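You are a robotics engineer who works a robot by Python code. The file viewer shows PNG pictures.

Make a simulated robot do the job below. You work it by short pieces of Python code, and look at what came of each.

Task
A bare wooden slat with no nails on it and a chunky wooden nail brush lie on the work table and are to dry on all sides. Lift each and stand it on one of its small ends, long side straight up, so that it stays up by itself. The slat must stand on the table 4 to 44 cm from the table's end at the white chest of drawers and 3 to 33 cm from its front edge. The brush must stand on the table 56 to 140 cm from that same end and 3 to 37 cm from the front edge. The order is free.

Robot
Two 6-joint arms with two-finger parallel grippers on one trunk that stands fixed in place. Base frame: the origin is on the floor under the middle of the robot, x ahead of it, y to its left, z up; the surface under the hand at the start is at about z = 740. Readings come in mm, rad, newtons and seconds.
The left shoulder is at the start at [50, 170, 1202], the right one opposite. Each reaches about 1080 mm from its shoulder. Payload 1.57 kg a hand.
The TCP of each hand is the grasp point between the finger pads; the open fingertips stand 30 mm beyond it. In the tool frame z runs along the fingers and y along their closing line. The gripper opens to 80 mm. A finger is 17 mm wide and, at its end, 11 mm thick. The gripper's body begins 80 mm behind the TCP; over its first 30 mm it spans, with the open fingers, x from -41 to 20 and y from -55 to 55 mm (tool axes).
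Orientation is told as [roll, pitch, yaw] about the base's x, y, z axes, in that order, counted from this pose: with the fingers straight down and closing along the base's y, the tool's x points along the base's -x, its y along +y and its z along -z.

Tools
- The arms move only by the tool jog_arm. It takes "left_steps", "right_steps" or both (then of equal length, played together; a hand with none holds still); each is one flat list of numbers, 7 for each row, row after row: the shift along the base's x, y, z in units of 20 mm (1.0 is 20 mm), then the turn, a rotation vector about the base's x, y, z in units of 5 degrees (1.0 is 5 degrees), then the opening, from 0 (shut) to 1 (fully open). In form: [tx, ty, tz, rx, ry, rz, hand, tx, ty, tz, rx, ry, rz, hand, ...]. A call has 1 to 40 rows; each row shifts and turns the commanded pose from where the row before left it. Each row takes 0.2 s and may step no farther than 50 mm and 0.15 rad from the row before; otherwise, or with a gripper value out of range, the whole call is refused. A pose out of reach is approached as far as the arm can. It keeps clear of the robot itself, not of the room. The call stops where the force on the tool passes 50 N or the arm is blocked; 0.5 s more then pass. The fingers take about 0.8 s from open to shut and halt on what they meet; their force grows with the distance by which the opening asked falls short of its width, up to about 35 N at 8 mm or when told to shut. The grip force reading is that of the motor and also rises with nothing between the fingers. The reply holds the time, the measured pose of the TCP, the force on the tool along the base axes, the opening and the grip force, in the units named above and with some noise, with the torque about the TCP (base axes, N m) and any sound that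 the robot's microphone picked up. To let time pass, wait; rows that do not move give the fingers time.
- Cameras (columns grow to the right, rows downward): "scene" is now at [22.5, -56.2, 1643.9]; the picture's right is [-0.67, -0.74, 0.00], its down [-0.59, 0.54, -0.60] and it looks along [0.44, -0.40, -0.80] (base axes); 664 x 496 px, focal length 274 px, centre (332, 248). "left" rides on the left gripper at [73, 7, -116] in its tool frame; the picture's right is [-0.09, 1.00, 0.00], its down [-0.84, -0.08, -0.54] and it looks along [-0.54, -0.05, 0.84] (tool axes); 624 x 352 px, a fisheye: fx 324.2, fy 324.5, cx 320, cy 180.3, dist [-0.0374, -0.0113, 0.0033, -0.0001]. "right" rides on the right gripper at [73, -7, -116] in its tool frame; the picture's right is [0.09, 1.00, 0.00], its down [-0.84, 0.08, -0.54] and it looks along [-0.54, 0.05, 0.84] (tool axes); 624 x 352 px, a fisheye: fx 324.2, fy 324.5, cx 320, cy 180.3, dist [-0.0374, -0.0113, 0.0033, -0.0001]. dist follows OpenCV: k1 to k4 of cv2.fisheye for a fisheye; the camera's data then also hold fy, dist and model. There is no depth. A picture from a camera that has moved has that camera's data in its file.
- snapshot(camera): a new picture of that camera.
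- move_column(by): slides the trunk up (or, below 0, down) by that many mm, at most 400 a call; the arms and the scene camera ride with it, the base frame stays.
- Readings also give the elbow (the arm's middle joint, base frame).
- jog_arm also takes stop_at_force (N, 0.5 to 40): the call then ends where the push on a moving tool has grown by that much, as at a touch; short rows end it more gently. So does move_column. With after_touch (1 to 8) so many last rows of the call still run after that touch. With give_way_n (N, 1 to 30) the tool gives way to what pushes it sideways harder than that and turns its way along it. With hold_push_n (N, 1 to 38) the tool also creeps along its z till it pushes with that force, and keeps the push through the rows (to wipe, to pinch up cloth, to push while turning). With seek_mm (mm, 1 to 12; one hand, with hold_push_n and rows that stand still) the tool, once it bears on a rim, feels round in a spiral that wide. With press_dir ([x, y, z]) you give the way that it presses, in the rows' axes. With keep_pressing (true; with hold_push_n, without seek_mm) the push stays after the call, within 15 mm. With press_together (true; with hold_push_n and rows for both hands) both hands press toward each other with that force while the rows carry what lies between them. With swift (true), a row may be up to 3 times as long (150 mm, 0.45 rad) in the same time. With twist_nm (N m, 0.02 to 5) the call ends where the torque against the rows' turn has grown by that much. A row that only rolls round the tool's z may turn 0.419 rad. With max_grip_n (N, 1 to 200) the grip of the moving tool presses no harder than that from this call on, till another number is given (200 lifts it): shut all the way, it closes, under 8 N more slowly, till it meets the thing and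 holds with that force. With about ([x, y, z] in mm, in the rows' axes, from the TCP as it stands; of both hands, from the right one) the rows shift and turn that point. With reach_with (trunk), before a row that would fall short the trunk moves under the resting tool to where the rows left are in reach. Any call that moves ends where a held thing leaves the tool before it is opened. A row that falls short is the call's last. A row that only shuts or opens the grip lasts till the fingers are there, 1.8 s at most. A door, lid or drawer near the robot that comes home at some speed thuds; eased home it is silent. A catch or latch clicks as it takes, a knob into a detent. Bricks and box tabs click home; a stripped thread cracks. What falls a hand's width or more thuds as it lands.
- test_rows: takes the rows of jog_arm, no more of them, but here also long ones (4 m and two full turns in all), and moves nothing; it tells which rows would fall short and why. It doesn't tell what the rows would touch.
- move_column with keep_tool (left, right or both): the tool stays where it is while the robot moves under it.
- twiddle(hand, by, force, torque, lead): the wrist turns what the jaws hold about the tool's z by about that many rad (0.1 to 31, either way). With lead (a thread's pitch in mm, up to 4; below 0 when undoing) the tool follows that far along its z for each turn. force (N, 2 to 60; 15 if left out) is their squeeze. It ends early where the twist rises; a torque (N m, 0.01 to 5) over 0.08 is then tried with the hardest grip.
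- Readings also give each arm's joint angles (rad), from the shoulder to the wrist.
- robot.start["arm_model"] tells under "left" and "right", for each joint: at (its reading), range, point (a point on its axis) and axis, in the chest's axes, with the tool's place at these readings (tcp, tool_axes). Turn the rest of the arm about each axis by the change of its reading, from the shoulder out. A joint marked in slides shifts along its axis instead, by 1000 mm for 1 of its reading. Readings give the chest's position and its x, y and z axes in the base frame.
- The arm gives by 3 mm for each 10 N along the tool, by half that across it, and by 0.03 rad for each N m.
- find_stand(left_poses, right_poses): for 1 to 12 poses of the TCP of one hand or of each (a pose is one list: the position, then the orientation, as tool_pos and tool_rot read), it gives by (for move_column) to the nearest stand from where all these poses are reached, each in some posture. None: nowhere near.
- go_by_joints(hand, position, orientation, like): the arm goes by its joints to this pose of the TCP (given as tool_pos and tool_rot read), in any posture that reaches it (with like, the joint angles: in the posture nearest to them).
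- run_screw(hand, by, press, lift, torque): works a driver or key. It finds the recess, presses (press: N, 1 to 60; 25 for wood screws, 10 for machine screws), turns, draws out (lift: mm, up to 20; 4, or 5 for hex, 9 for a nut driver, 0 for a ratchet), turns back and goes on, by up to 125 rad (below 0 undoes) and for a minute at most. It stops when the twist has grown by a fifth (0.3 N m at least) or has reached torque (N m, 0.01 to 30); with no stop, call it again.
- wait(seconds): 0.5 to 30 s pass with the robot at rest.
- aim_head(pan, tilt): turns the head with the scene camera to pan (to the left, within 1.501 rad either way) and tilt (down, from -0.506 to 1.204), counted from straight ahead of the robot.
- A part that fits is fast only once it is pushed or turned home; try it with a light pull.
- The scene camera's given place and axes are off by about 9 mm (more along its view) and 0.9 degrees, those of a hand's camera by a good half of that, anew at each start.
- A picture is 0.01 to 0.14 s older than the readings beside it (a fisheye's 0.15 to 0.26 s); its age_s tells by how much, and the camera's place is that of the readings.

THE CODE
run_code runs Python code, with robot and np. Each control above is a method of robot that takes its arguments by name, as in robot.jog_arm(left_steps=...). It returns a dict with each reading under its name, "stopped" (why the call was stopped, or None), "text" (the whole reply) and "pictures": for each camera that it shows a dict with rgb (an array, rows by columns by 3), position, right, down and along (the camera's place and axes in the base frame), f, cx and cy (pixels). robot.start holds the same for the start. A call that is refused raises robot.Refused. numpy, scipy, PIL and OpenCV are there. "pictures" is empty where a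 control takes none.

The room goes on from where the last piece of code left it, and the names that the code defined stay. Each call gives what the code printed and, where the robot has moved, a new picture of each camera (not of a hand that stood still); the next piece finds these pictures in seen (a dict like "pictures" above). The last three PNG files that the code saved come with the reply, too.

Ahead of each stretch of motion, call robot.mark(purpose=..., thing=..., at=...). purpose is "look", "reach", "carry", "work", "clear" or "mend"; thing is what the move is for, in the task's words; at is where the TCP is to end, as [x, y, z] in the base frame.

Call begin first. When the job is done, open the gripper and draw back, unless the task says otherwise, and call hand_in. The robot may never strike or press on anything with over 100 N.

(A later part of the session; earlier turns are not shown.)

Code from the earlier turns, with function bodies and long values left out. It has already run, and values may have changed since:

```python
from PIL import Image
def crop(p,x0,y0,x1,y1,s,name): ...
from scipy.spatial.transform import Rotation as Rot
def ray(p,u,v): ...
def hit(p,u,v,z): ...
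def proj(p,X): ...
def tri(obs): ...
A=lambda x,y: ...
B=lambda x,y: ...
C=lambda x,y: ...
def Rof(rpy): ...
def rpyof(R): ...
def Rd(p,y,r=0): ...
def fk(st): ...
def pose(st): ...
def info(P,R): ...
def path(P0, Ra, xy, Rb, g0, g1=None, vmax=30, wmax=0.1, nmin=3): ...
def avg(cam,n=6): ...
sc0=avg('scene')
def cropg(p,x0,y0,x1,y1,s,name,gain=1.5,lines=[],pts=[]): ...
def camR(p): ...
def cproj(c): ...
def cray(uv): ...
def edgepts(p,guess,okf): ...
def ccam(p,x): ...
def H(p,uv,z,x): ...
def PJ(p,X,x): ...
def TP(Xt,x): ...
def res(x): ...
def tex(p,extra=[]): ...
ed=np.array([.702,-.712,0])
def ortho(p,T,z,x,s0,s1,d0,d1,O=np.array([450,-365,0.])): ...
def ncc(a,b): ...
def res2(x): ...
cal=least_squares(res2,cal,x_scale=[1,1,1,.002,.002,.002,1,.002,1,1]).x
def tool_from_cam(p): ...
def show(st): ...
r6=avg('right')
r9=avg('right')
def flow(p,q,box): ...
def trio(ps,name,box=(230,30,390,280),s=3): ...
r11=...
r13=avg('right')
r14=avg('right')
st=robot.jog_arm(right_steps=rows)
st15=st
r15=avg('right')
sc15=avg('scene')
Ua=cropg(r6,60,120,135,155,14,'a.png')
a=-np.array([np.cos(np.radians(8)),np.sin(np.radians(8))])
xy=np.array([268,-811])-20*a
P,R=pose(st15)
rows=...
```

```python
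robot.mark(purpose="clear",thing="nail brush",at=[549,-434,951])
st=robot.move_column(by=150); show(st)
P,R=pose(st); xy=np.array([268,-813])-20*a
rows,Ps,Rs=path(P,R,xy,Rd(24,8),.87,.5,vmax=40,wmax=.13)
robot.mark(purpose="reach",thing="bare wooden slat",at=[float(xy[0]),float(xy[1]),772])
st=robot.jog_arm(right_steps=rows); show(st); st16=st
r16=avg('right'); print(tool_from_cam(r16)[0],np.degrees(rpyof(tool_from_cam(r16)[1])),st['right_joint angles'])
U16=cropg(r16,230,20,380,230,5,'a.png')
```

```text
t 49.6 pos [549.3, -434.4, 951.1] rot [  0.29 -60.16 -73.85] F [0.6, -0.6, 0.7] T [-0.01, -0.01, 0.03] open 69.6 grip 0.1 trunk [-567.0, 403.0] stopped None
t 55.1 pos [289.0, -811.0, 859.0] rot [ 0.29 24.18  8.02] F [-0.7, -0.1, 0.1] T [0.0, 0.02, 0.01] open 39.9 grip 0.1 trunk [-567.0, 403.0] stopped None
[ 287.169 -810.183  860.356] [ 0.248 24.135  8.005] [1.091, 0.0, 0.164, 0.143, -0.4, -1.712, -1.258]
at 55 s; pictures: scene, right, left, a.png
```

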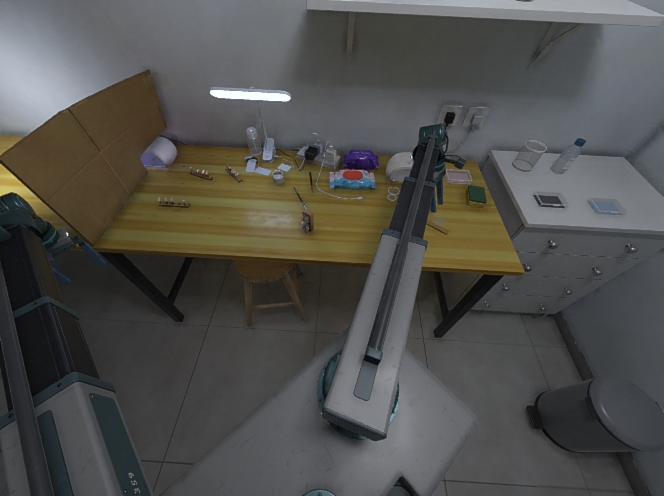

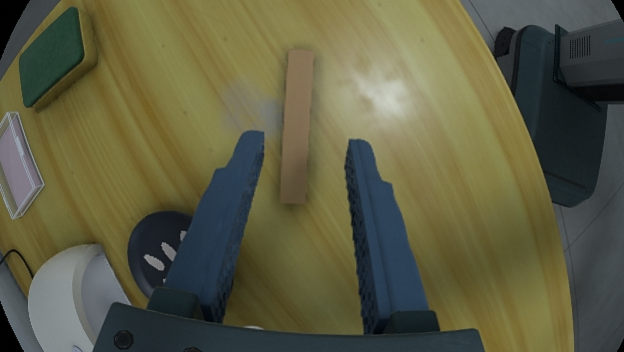

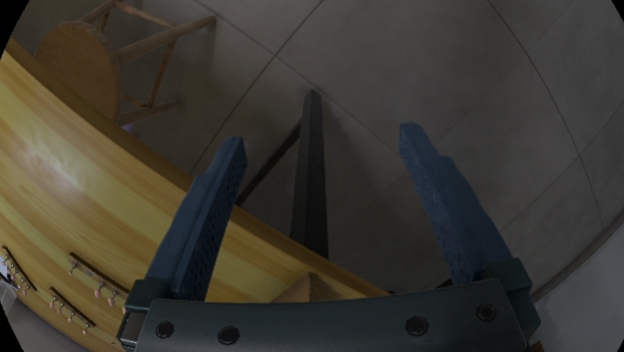

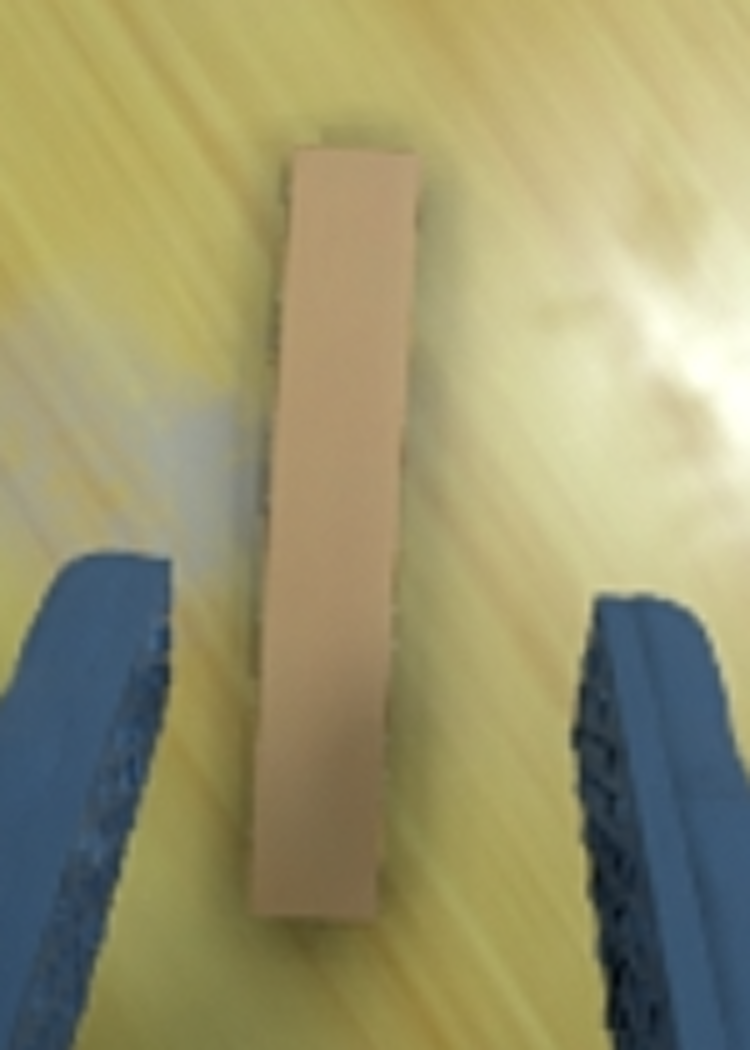

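```python
P=(pose(st16)[0]+tool_from_cam(r16)[0])/2; Pc=tool_from_cam(r16)[0]
X=H(r16,np.array([U16(294,149),U16(420,155),U16(251,915),U16(378,920)]),746,cal); print(X)
sc_=X.mean(0); ax=(X[0]+X[1]-X[2]-X[3])/2; SL=np.linalg.norm(ax); ax/=SL
l=np.array([ax[1],-ax[0],0])
print('L',SL,'w',np.linalg.norm(X[0]-X[1]),np.linalg.norm(X[2]-X[3]),'yaw',np.degrees(np.arctan2(-ax[1],-ax[0])),'c',sc_,'along',(sc_-Pc)@ax,'lat',(sc_-Pc)@l,l)
# bias check with the brush as it was held
Pb,Rb=tool_from_cam(r9);Ub_=lambda x,y:(230+(x-480+.5)/3-.5,30+(y+.5)/3-.5)
Xb=H(r9,np.array([Ub_(612,150),Ub_(580,590),Ub_(837,150),Ub_(803,590)]),755,cal);print((Xb-Pb)@Rb)
print('end',H(r16,np.array([[2,76],[55,2]]),740,cal),'front',H(r16,np.array([[462,2],[527,130],[572,300]]),740,cal))
print('side',H(r6,np.array([Ua(165,182),Ua(858,230)]),740,cal),[H(r6,np.array([Ua(152,233),Ua(842,280)]),z,cal) for z in(745,746,747)])
```

```text
[[ 207.895 -839.79   746.   ]
 [ 204.597 -820.834  746.   ]
 [ 324.746 -819.91   746.   ]
 [ 321.208 -800.491  746.   ]]
L 118.45101285203049 w 19.240316568115812 19.738825243964804 yaw 9.775371939691244 c [ 264.612 -820.257  746.   ] along 23.940314423308156 lat -6.097239534863876 [-0.17   0.985  0.   ]
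[[ 31.422 -17.797  39.394]
 [-29.037 -16.954   4.697]
 [ 34.351  17.719  40.901]
 [-26.491  18.243   5.987]]
end [[  260.879 -1203.108   740.   ]
 [  172.825 -1120.85    740.   ]] front [[ 115.319 -704.649  740.   ]
 [ 211.194 -610.634  740.   ]
 [ 385.209 -430.263  740.   ]]
side [[ 208.528 -819.022  740.   ]
 [ 325.52  -799.239  740.   ]] [array([[ 205.127, -825.494,  745.   ],
       [ 323.468, -803.741,  745.   ]]), array([[ 206.92 , -822.429,  746.   ],
       [ 324.581, -800.802,  746.   ]]), array([[ 208.714, -819.364,  747.   ],
       [ 325.694, -797.862,  747.   ]])]
at 55 s; pictures: none, as the robot has not moved
```

```python
a=ax[:2]; xy=sc_[:2]-21*a
rows,Ps,Rs=path(Pc,Rd(24,8),xy,Rd(24,9.8),.5,.5)
robot.mark(purpose="reach",thing="bare wooden slat",at=[float(xy[0]),float(xy[1]),771])
st=robot.jog_arm(right_steps=rows); show(st)
st=robot.move_column(by=-74); show(st); st17=st
r17=avg('right'); print(xy,tool_from_cam(r17)[0]); U17=cropg(r17,230,0,380,250,4,'a.png')
```

```text
t 56.0 pos [287.1, -814.9, 858.7] rot [ 0.17 24.24  9.74] F [-0.4, -0.1, 0.7] T [-0.03, 0.0, 0.0] open 39.9 grip 0.1 trunk [-567.0, 403.0] stopped None
t 57.4 pos [286.7, -815.2, 785.1] rot [ 0.17 24.24  9.74] F [-0.8, 0.3, 0.3] T [0.01, -0.02, 0.03] open 39.9 grip 0.0 trunk [-493.0, 477.0] stopped None
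[ 285.307 -816.691] [ 285.463 -814.621  786.02 ]
at 57 s; pictures: scene, right, left, a.png
```

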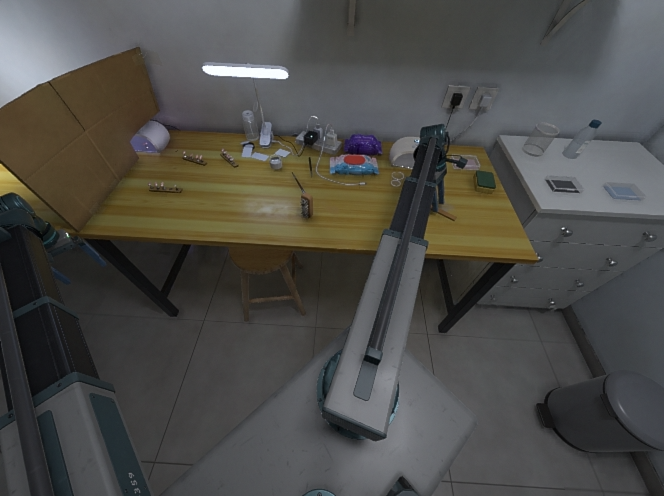

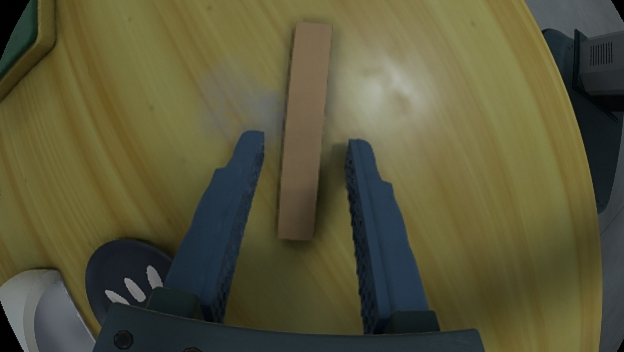

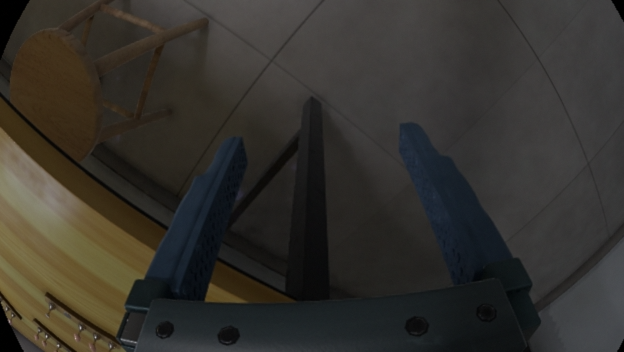

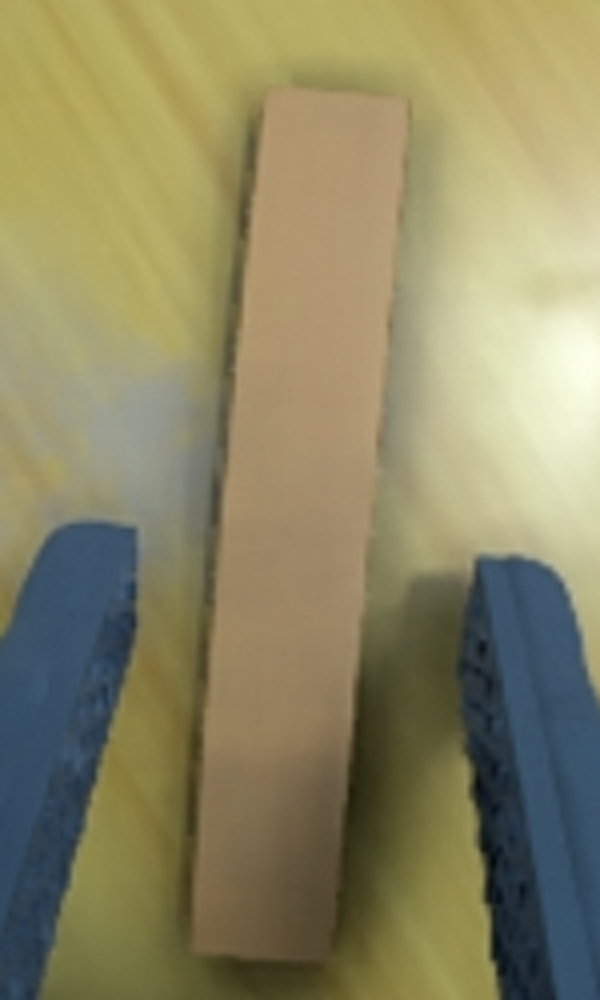

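```python
st=robot.move_column(by=-15.3,stop_at_force=2.5); show(st); st18=st
r18=avg('right'); print(tool_from_cam(r18)[0],st['right_joint angles']); U18=cropg(r18,230,0,380,260,4,'a.png')
```

```text
t 59.3 pos [286.9, -816.3, 770.8] rot [ 0.   24.47  9.63] F [0.0, -0.1, 2.3] T [-0.07, 0.0, 0.0] open 39.8 grip 0.2 trunk [-478.0, 492.0] stopped the force on the tool changed by as much as was asked; the commanded pose is now the measured one
  > stopped: the force on the tool changed by as much as was asked; the commanded pose is now the measured one
[ 286.686 -816.652  772.165] [1.094, 0.0, 0.164, 0.145, -0.407, -1.696, -1.288]
at 59 s; pictures: scene, right, left, a.png
```

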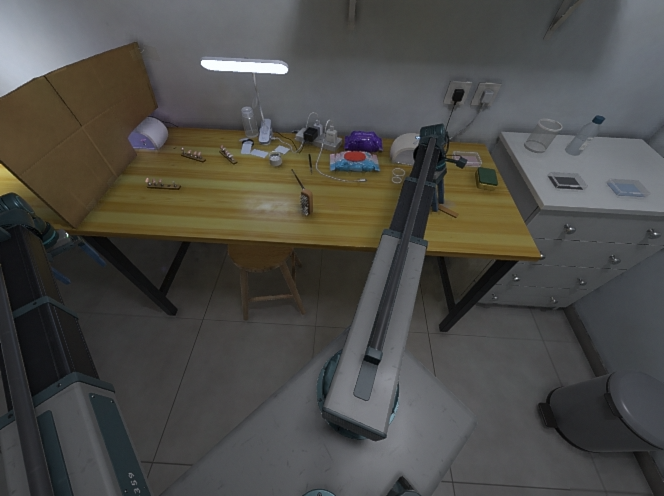

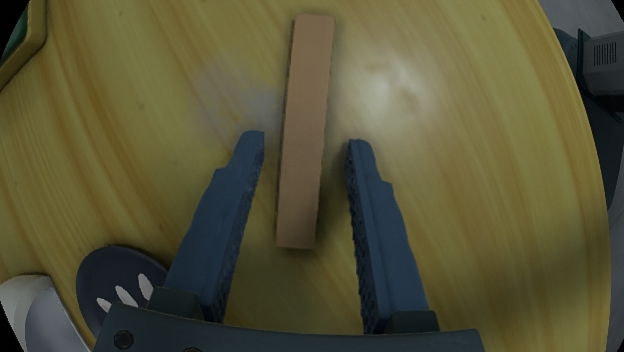

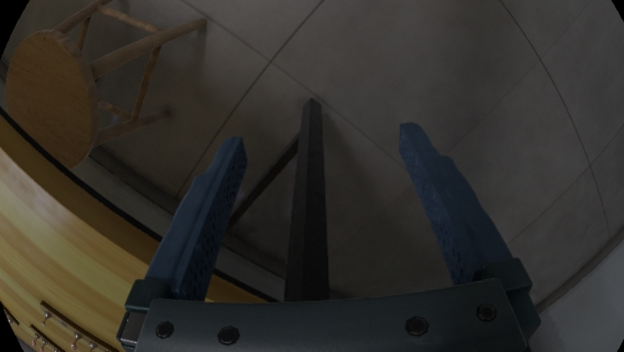

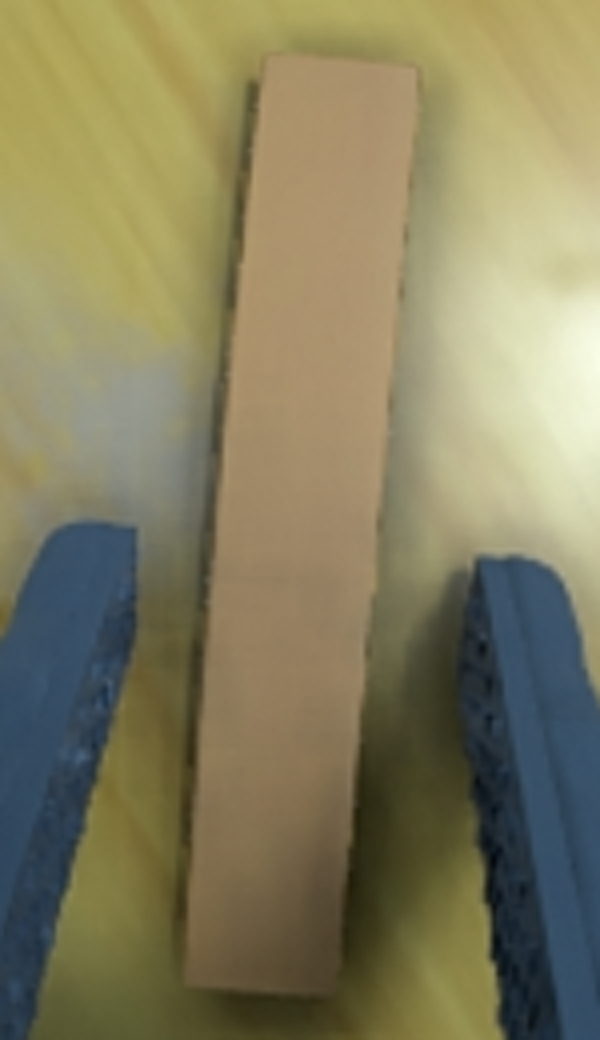

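```python
rows=[]
for g in(.38,.29,.22,.12,0,0): rows+=[0,0,0,0,0,0,g]
st=robot.jog_arm(right_steps=rows); show(st); st19=st
r19=avg('right'); print(tool_from_cam(r19)[0],np.degrees(rpyof(tool_from_cam(r19)[1])),np.degrees(rpyof(fk(st)[1])))
trio((r18,r19),'a.png',box=(230,0,380,260),s=4)
```

```text
t 61.7 pos [287.1, -816.3, 771.0] rot [ 0.34 24.18  9.68] F [-0.1, 1.3, 0.5] T [0.03, 0.02, 0.01] open 19.0 grip 34.9 trunk [-478.0, 492.0] stopped None
[ 286.587 -815.647  771.965] [ 0.182 24.085  9.757] [ 0.229 24.144  9.792]
at 62 s; pictures: scene, right, a.png
```

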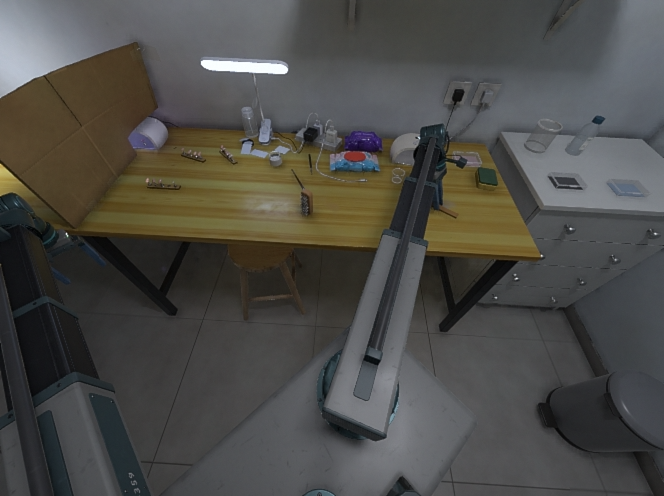

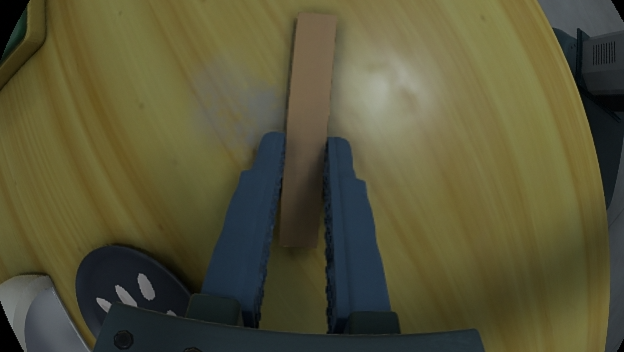

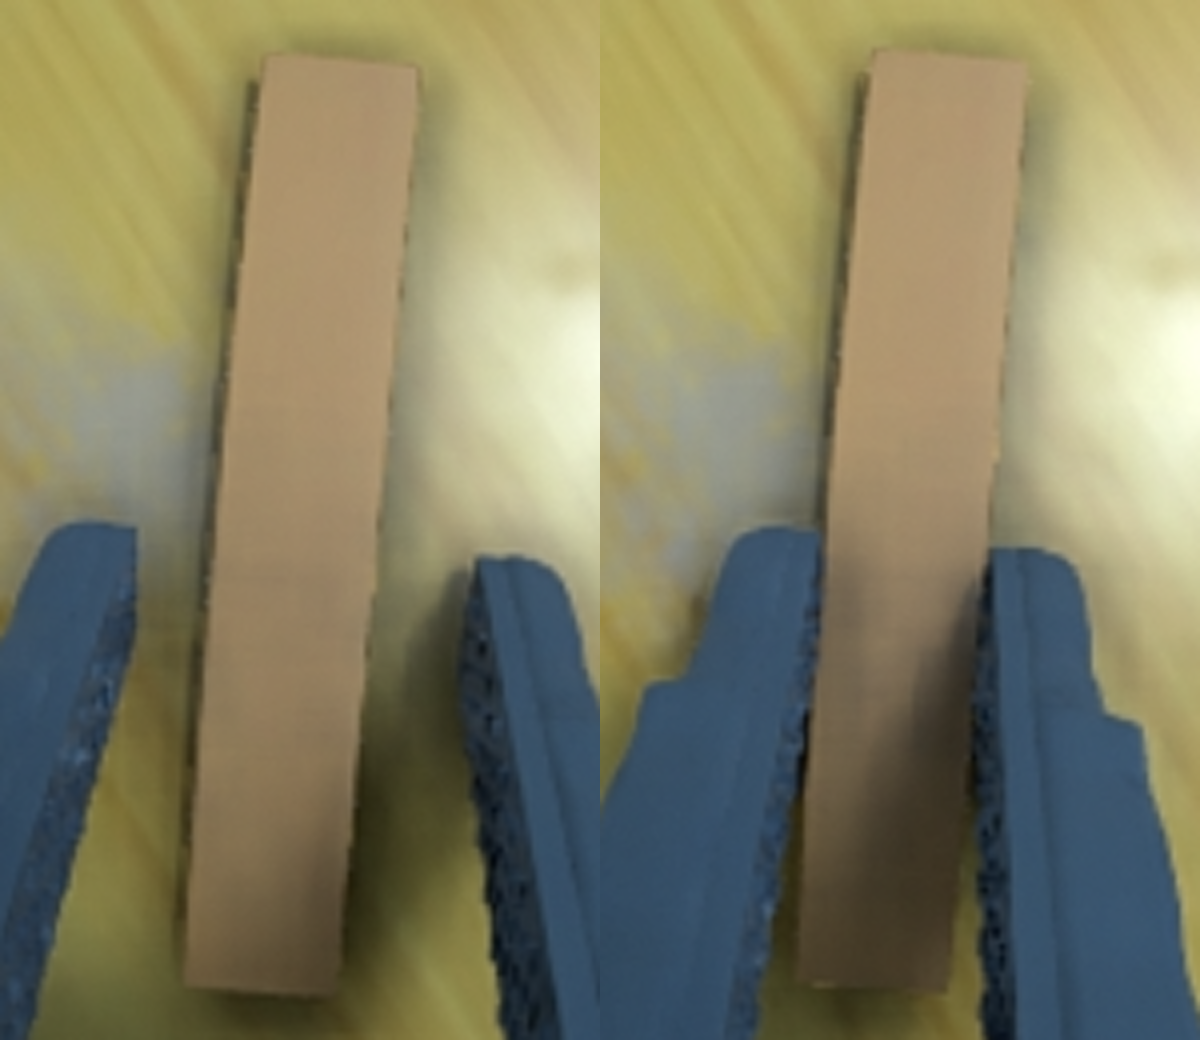

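```python
Pg=np.array([286.8,-816.1,771.2]);Rg=Rd(24.15,9.72,.25)
U19=lambda x,y:(230+(x-600+.5)/4-.5,(y+.5)/4-.5)
X=H(r19,np.array([U19(875,48),U19(1029,61),U19(797,982),U19(947,991)]),746.8,cal)
Pc,Rcam=tool_from_cam(r19); XT=(X-Pc)@Rcam; print(XT,np.linalg.norm(X[0]-X[2]))
boxT=np.vstack([XT,XT+np.array([0,0,-6.3])@Rcam])
yw=-10; fw=np.array([np.cos(np.radians(yw)),np.sin(np.radians(yw))]); tgt=np.array([255,-778])-28*fw
rows,Ps,Rs=path(Pg+[0,0,78],Rg,tgt,Rd(24.15-90,yw),0,wmax=.08)
print(len(rows)//7,min((p+boxT@R.T)[:,2].min() for p,R in zip(Ps,Rs)),Ps[-1],info(Ps[-1],Rs[-1]))
robot.mark(purpose="carry",thing="bare wooden slat",at=[float(tgt[0]),float(tgt[1]),822])
st=robot.move_column(by=78); show(st); st20=st
r20=avg('right',4)
t=robot.test_rows(right_steps=rows)['text'];print(t)
if 'every row' in t and st['right_opening']>17:
    st=robot.jog_arm(right_steps=rows); show(st); st21=st
    r21=avg('right'); trio((r19,r20,r21),'a.png',box=(250,0,365,260),s=4); print(tool_from_cam(r21)[0],np.degrees(rpyof(tool_from_cam(r21)[1])),np.degrees(rpyof(fk(st)[1])),st['right_joint angles'])
    P,R=pose(st); print(P+boxT@R.T)
```

```text
[[ 64.137  -9.741  56.203]
 [ 64.301   9.422  56.338]
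 [-43.941  -9.333   7.893]
 [-43.66    9.885   8.08 ]] 118.3839343682337
32 761.1901554329773 [ 227.425 -773.138  959.935] ('W', array([  30., -738., 1050.]), 'rad', 569, 'bend', np.float64(82.7))
t 63.1 pos [287.3, -816.5, 849.1] rot [ 0.23 24.35  9.63] F [0.0, 0.0, 0.2] T [-0.01, 0.01, 0.0] open 19.0 grip 35.0 trunk [-556.0, 414.0] stopped None
every row is in reach
t 70.1 pos [227.0, -773.6, 959.9] rot [  0.23 -65.6  -10.49] F [-0.3, 0.6, 0.0] T [-0.01, -0.02, -0.06] open 19.0 grip 34.5 trunk [-556.0, 414.0] stopped None
[ 226.517 -773.824  960.534] [  0.281 -65.752 -10.707] [  0.201 -65.73  -10.392] [1.607, 0.0, 0.093, 0.073, 1.143, -1.442, -1.511]
[[ 249.584 -787.457  878.259]
 [ 253.056 -768.611  878.086]
 [ 250.256 -787.363  996.641]
 [ 253.737 -768.463  996.341]
 [ 255.78  -788.599  878.225]
 [ 259.252 -769.753  878.052]
 [ 256.451 -788.505  996.607]
 [ 259.933 -769.604  996.307]]
at 70 s; pictures: scene, right, left, a.png
```

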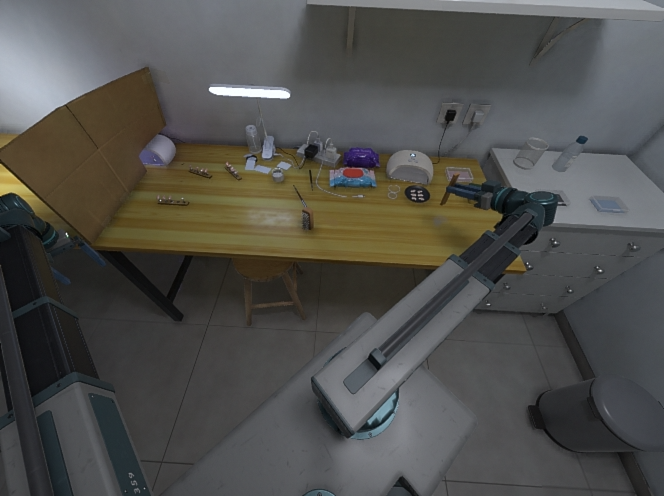

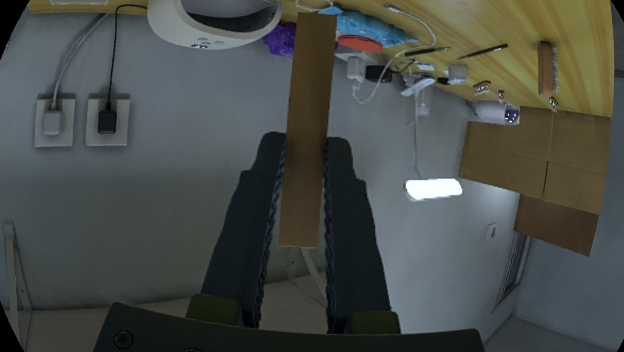

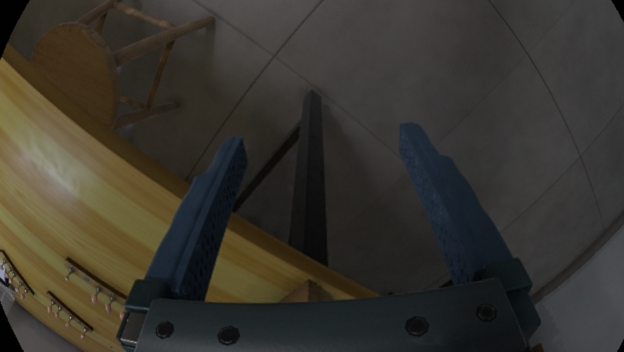

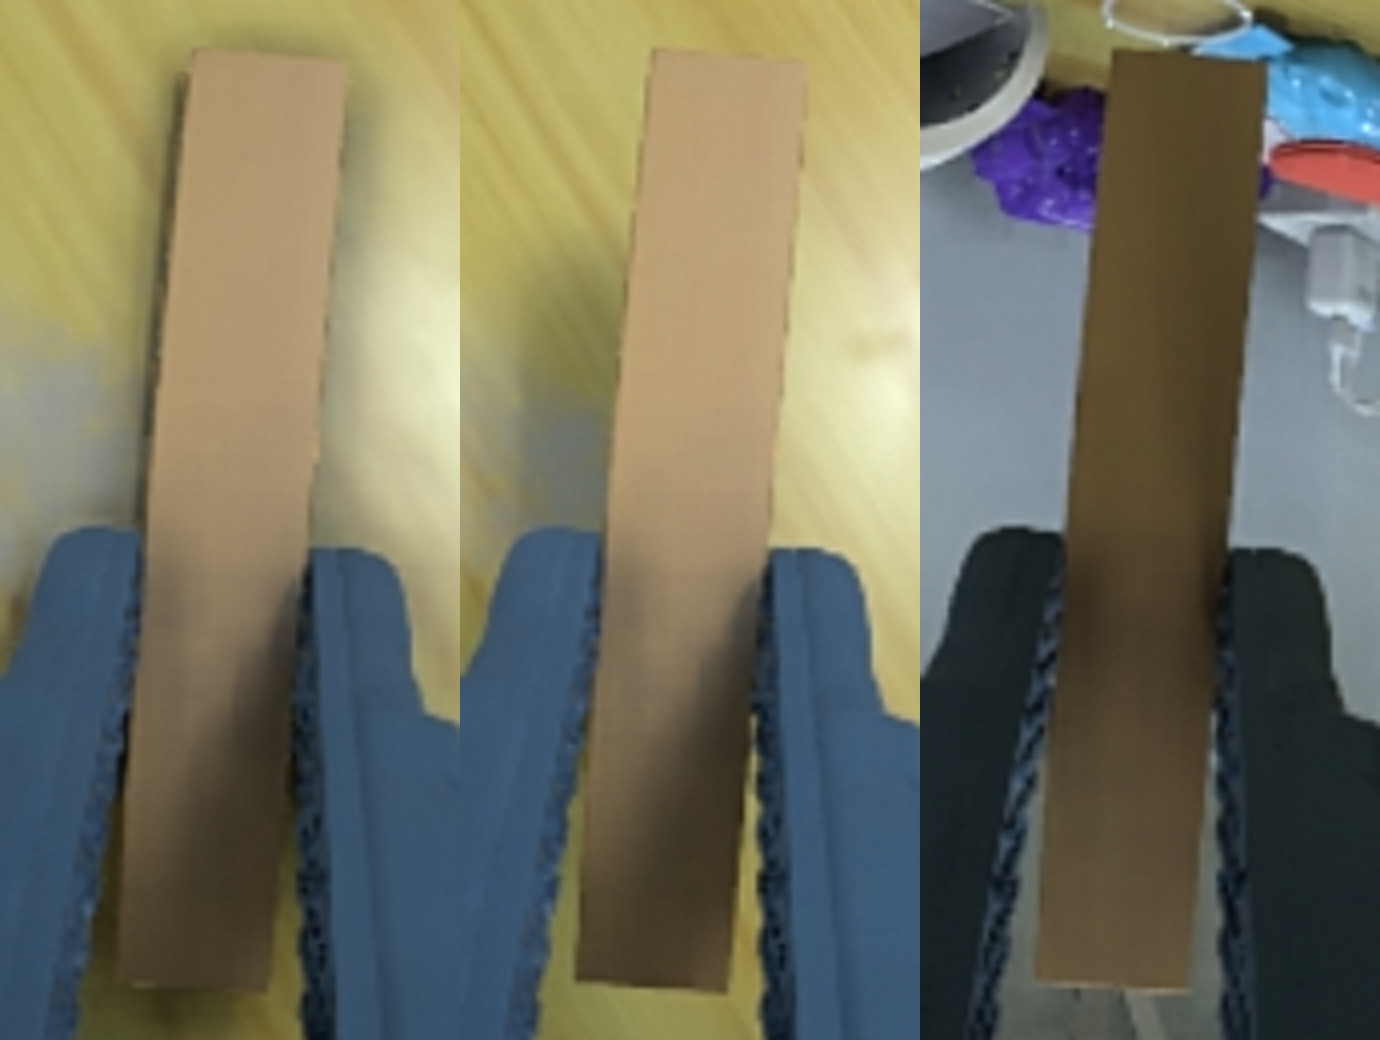

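```python
print('chest corner',tri([(sc0,*A(1040,592)),(sc15,550,196)]))
st=robot.move_column(by=-122); show(st)
st=robot.move_column(by=-15.3,stop_at_force=2); show(st); st22=st
r22=avg('right'); print(tool_from_cam(r22)[0],np.degrees(rpyof(tool_from_cam(r22)[1])))
trio((r21,r22),'a.png',box=(240,0,390,260),s=4)
cropg(r22,270,0,360,40,12,'b.png')
```

```text
chest corner (array([   39.659, -1043.761,   733.055]), [array([0.254, 0.165]), array([-0.358, -0.17 ])])
t 72.0 pos [226.5, -772.3, 838.3] rot [  0.11 -65.6  -10.43] F [0.0, -0.1, -0.7] T [-0.02, 0.01, 0.02] open 19.0 grip 34.4 trunk [-434.0, 536.0] stopped None
t 73.9 pos [227.2, -773.1, 823.0] rot [  0.23 -65.6  -10.49] F [-0.4, -0.6, -1.2] T [0.0, 0.03, -0.02] open 19.0 grip 34.4 trunk [-420.0, 550.0] stopped the force on the tool changed by as much as was asked; the commanded pose is now the measured one
  > stopped: the force on the tool changed by as much as was asked; the commanded pose is now the measured one
[ 226.856 -772.421  822.853] [  0.217 -65.677 -10.607]
at 74 s; pictures: scene, right, left, a.png, b.png
```

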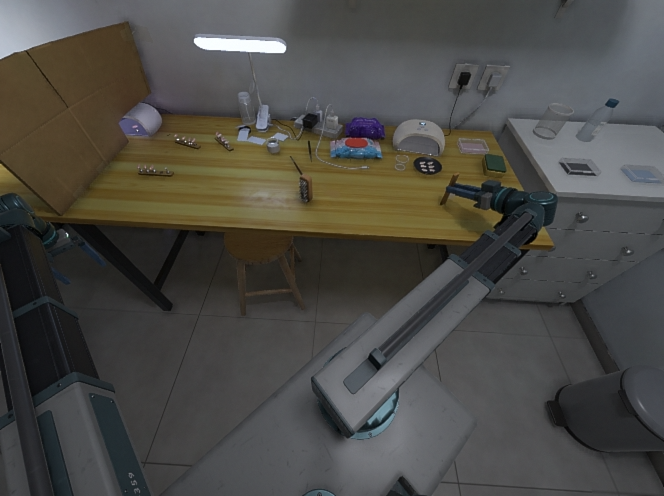

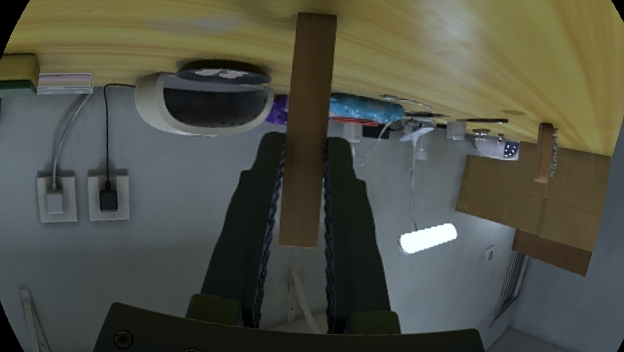

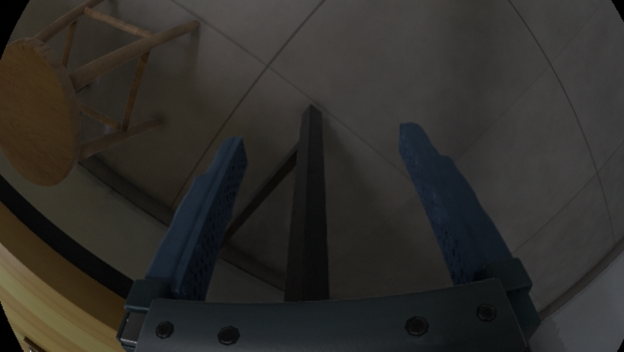

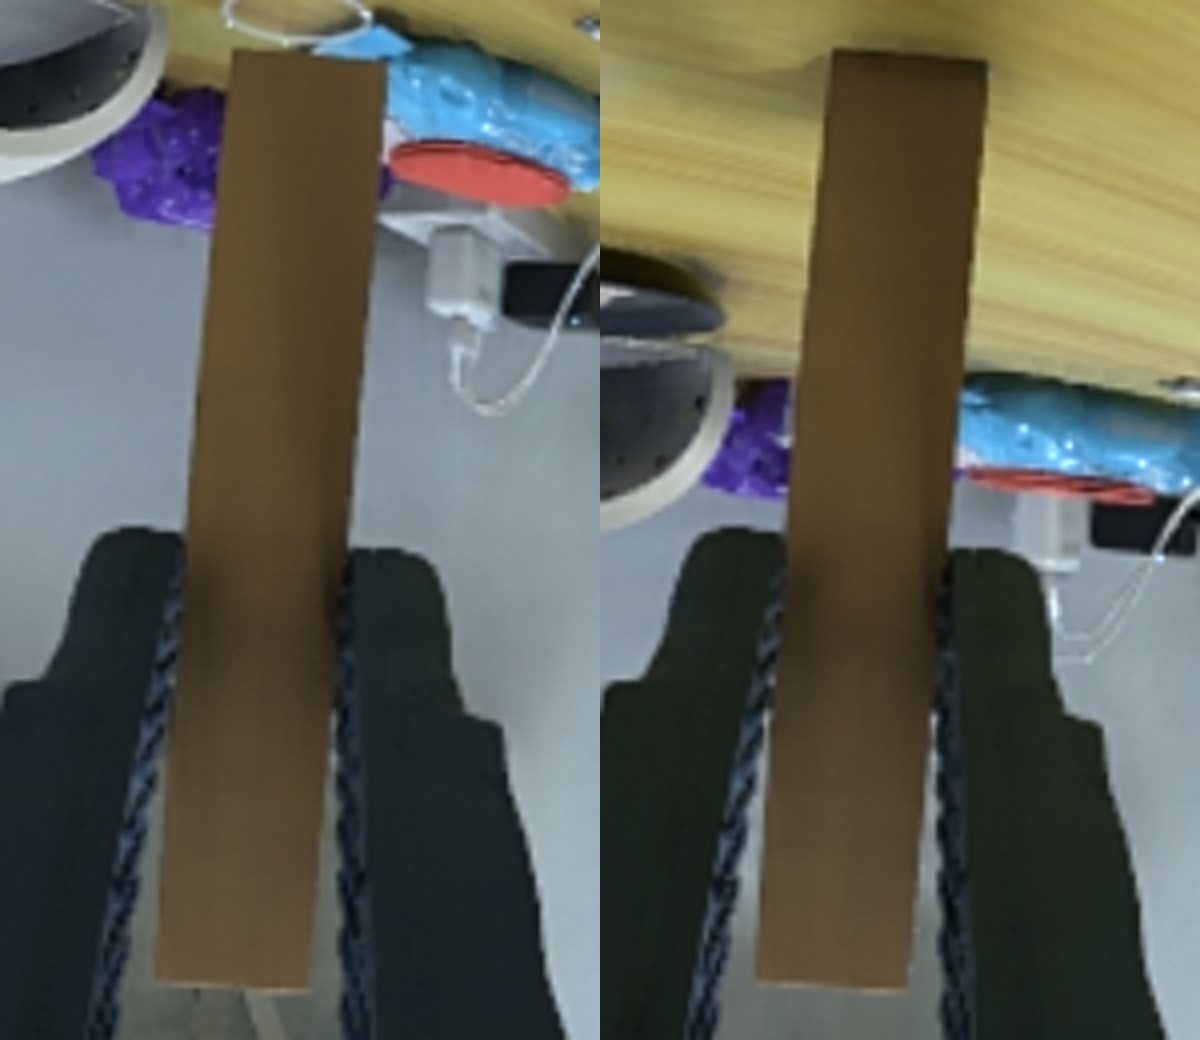

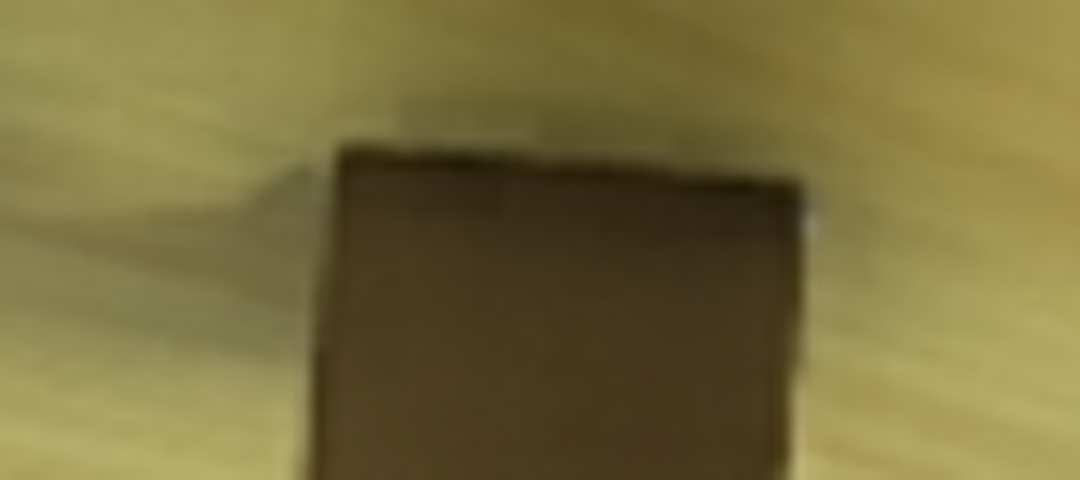

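```python
st=robot.wait(seconds=0.8); show(st)
print(st['right_joint angles'],st21['right_joint angles'],st22['right_joint angles'])
```

```text
t 74.7 pos [227.2, -773.1, 823.0] rot [  0.11 -65.6  -10.49] F [-0.7, -0.3, 0.9] T [0.0, -0.01, -0.02] open 19.0 grip 35.0 trunk [-420.0, 550.0] stopped None
[1.607, 0.0, 0.093, 0.073, 1.143, -1.44, -1.511] [1.607, 0.0, 0.093, 0.073, 1.143, -1.442, -1.511] [1.607, 0.0, 0.093, 0.073, 1.143, -1.44, -1.511]
at 75 s; pictures: scene
```

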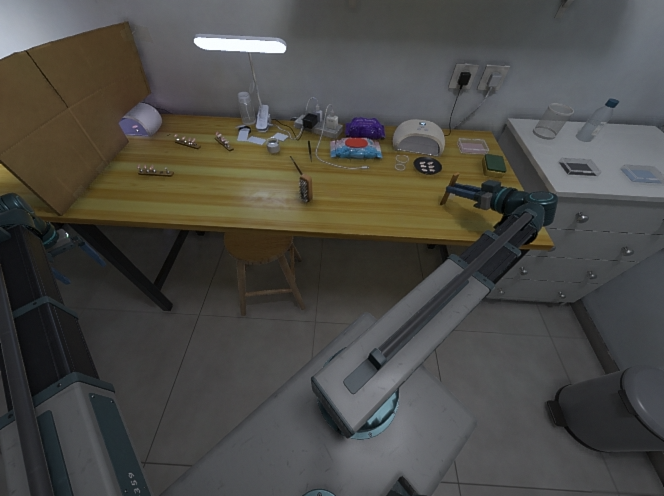

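```python
from scipy.optimize import minimize
r22=avg('right',12)
T22=tex(r22,[(285,0,345,130),(0,50,280,352),(280,88,624,352),(150,10,250,35)])
T19=tex(r19,[(270,5,345,260),(190,50,300,150),(340,50,440,130)]);T16=tex(r16,[(272,40,322,215),(215,75,290,140),(335,55,420,125),(10,0,105,115)])
O=np.array([255,-778,0.])
for ref,Tr,nm in((r19,T19,19),(r16,T16,16)):
    oref=ortho(ref,Tr,740.5,cal,-80,200,-130,100,O)
    def mk(v):
        p=dict(r22);p['position']=r22['position']+v[0]*ed+[0,0,v[1]];M=Rot.from_rotvec(np.array(v[2:5])*.003).as_matrix()
        for k in('right','down','along'):p[k]=M@r22[k]
        return p
    f=lambda v:-ncc(oref,ortho(mk(v),T22,740.5,cal,-80,200,-130,100,O))+.002*np.sum(np.array(v[2:])**2)
    s=minimize(f,np.zeros(5),method='Powell',options=dict(xtol=.03,ftol=1e-4,maxfev=250))
    Pq,Rq=tool_from_cam(mk(s.x)); print(nm,s.x,s.fun,'gap',(Pq+XT@Rq.T)[:2,2]-740.5)
im=np.asarray(r22['rgb'])[0:40,262:362].mean(2); im=np.clip((im-55)*5,0,255).astype(np.uint8)
Image.fromarray(im).resize((1200,480),Image.BICUBIC).save('b.png')
```

```text
19 [-0.014 -0.681  0.044 -0.149  0.378] -0.827387451146598 gap [ 0.131 -0.04 ]
16 [-1.47  -0.426 -0.003 -0.026 -0.084] -0.8492784244990252 gap [0.332 0.156]
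at 75 s; pictures: b.png
```

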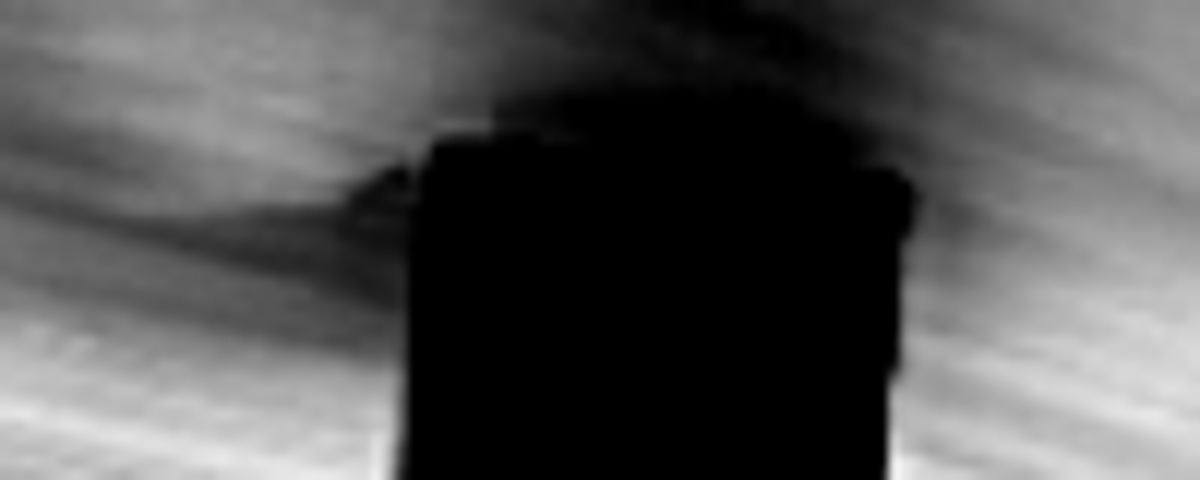

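```python
robot.mark(purpose="clear",thing="bare wooden slat",at=[140,-745,920])
rows=[]
for g in(.17,.215,.215,.26,.26,.30,.35,.42,.52,.65,.8): rows+=[0,0,0,0,0,0,g]
st=robot.jog_arm(right_steps=rows); show(st); st23=st
r23=avg('right'); trio((r22,r23),'a.png',box=(220,0,400,260),s=4)
```

```text
t 77.9 pos [227.2, -773.3, 823.0] rot [  0.86 -65.72 -11.23] F [0.2, -0.3, 0.6] T [0.02, -0.05, -0.01] open 64.3 grip 0.1 trunk [-420.0, 550.0] stopped None
at 78 s; pictures: scene, right, a.png
```

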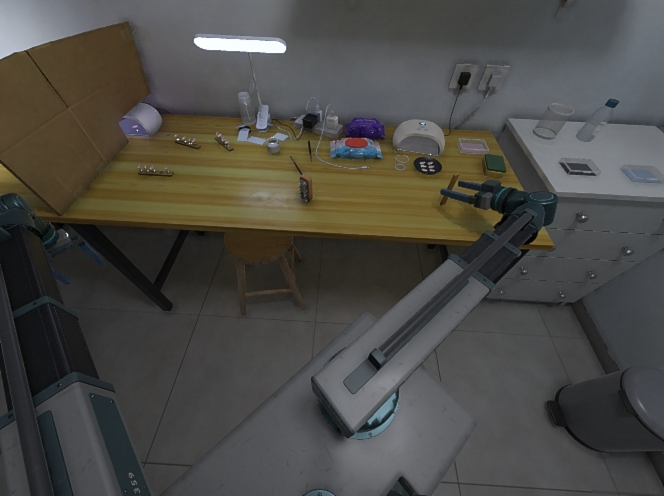

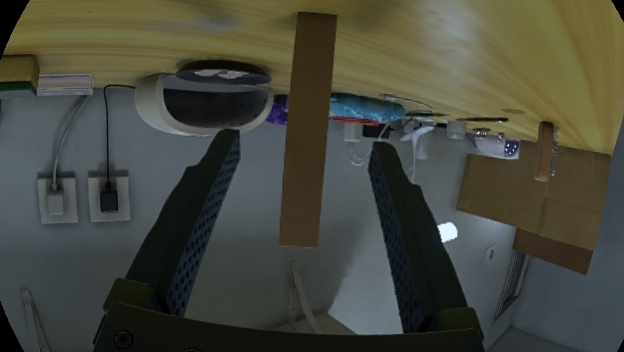

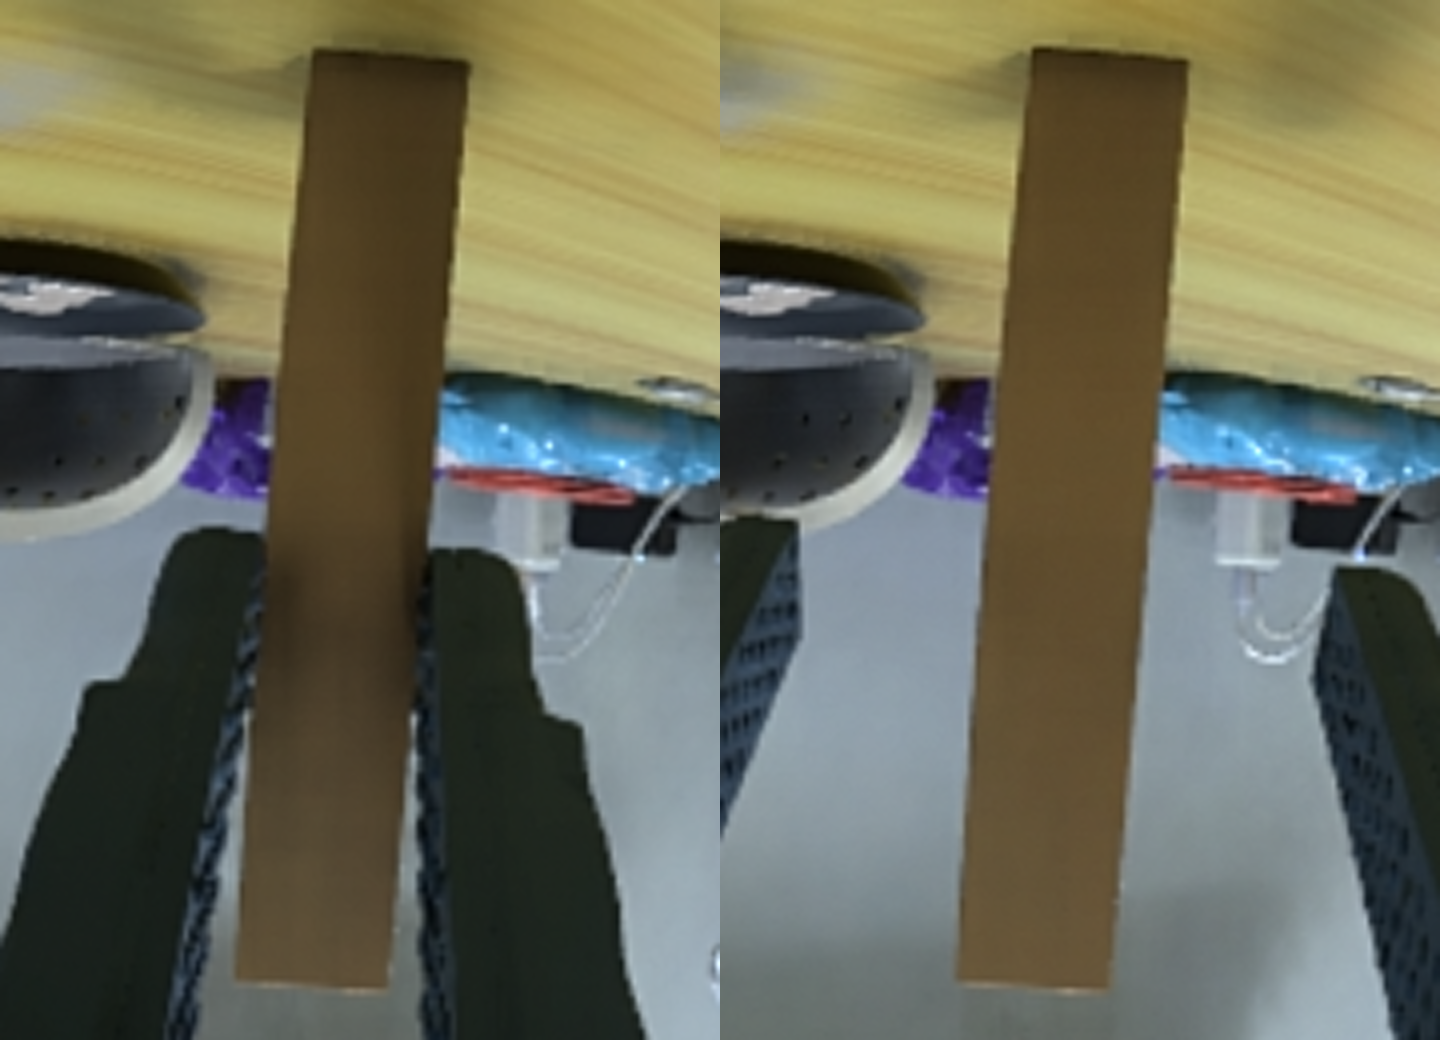

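```python
robot.mark(purpose="clear",thing="bare wooden slat",at=[227,-773,1013])
st=robot.move_column(by=190); show(st)
scE=avg('scene'); rE=avg('right',3)
slat=(pose(st23)[0]+boxT@pose(st22)[1].T).mean(0); brush=np.array([554,-452,790.])
corner=np.array([-41,-865.]);e_s=np.array([.707,.707]);n=np.array([.7075,-.7067])
for nm,X in(('slat',slat),('brush',brush)): print(nm,X,'from end',(X[:2]-corner)@e_s,'from front',X[:2]@n-579.4)
cropg(scE,140,120,540,290,3,'a.png',gain=1.3); cropg(sc0,150,135,520,300,3,'b.png',gain=1.3)
```

```text
t 80.6 pos [226.8, -772.6, 1010.7] rot [  0.06 -65.66 -10.26] F [-0.4, -0.1, 0.3] T [0.0, 0.0, -0.02] open 64.3 grip 0.1 trunk [-610.0, 360.0] stopped None
slat [ 254.956 -778.244  800.415] from end 270.5771955341302 from front 150.9666839373458
brush [ 554. -452.  790.] from end 712.656 from front 131.98339999999996
at 81 s; pictures: scene, right, left, a.png, b.png
```

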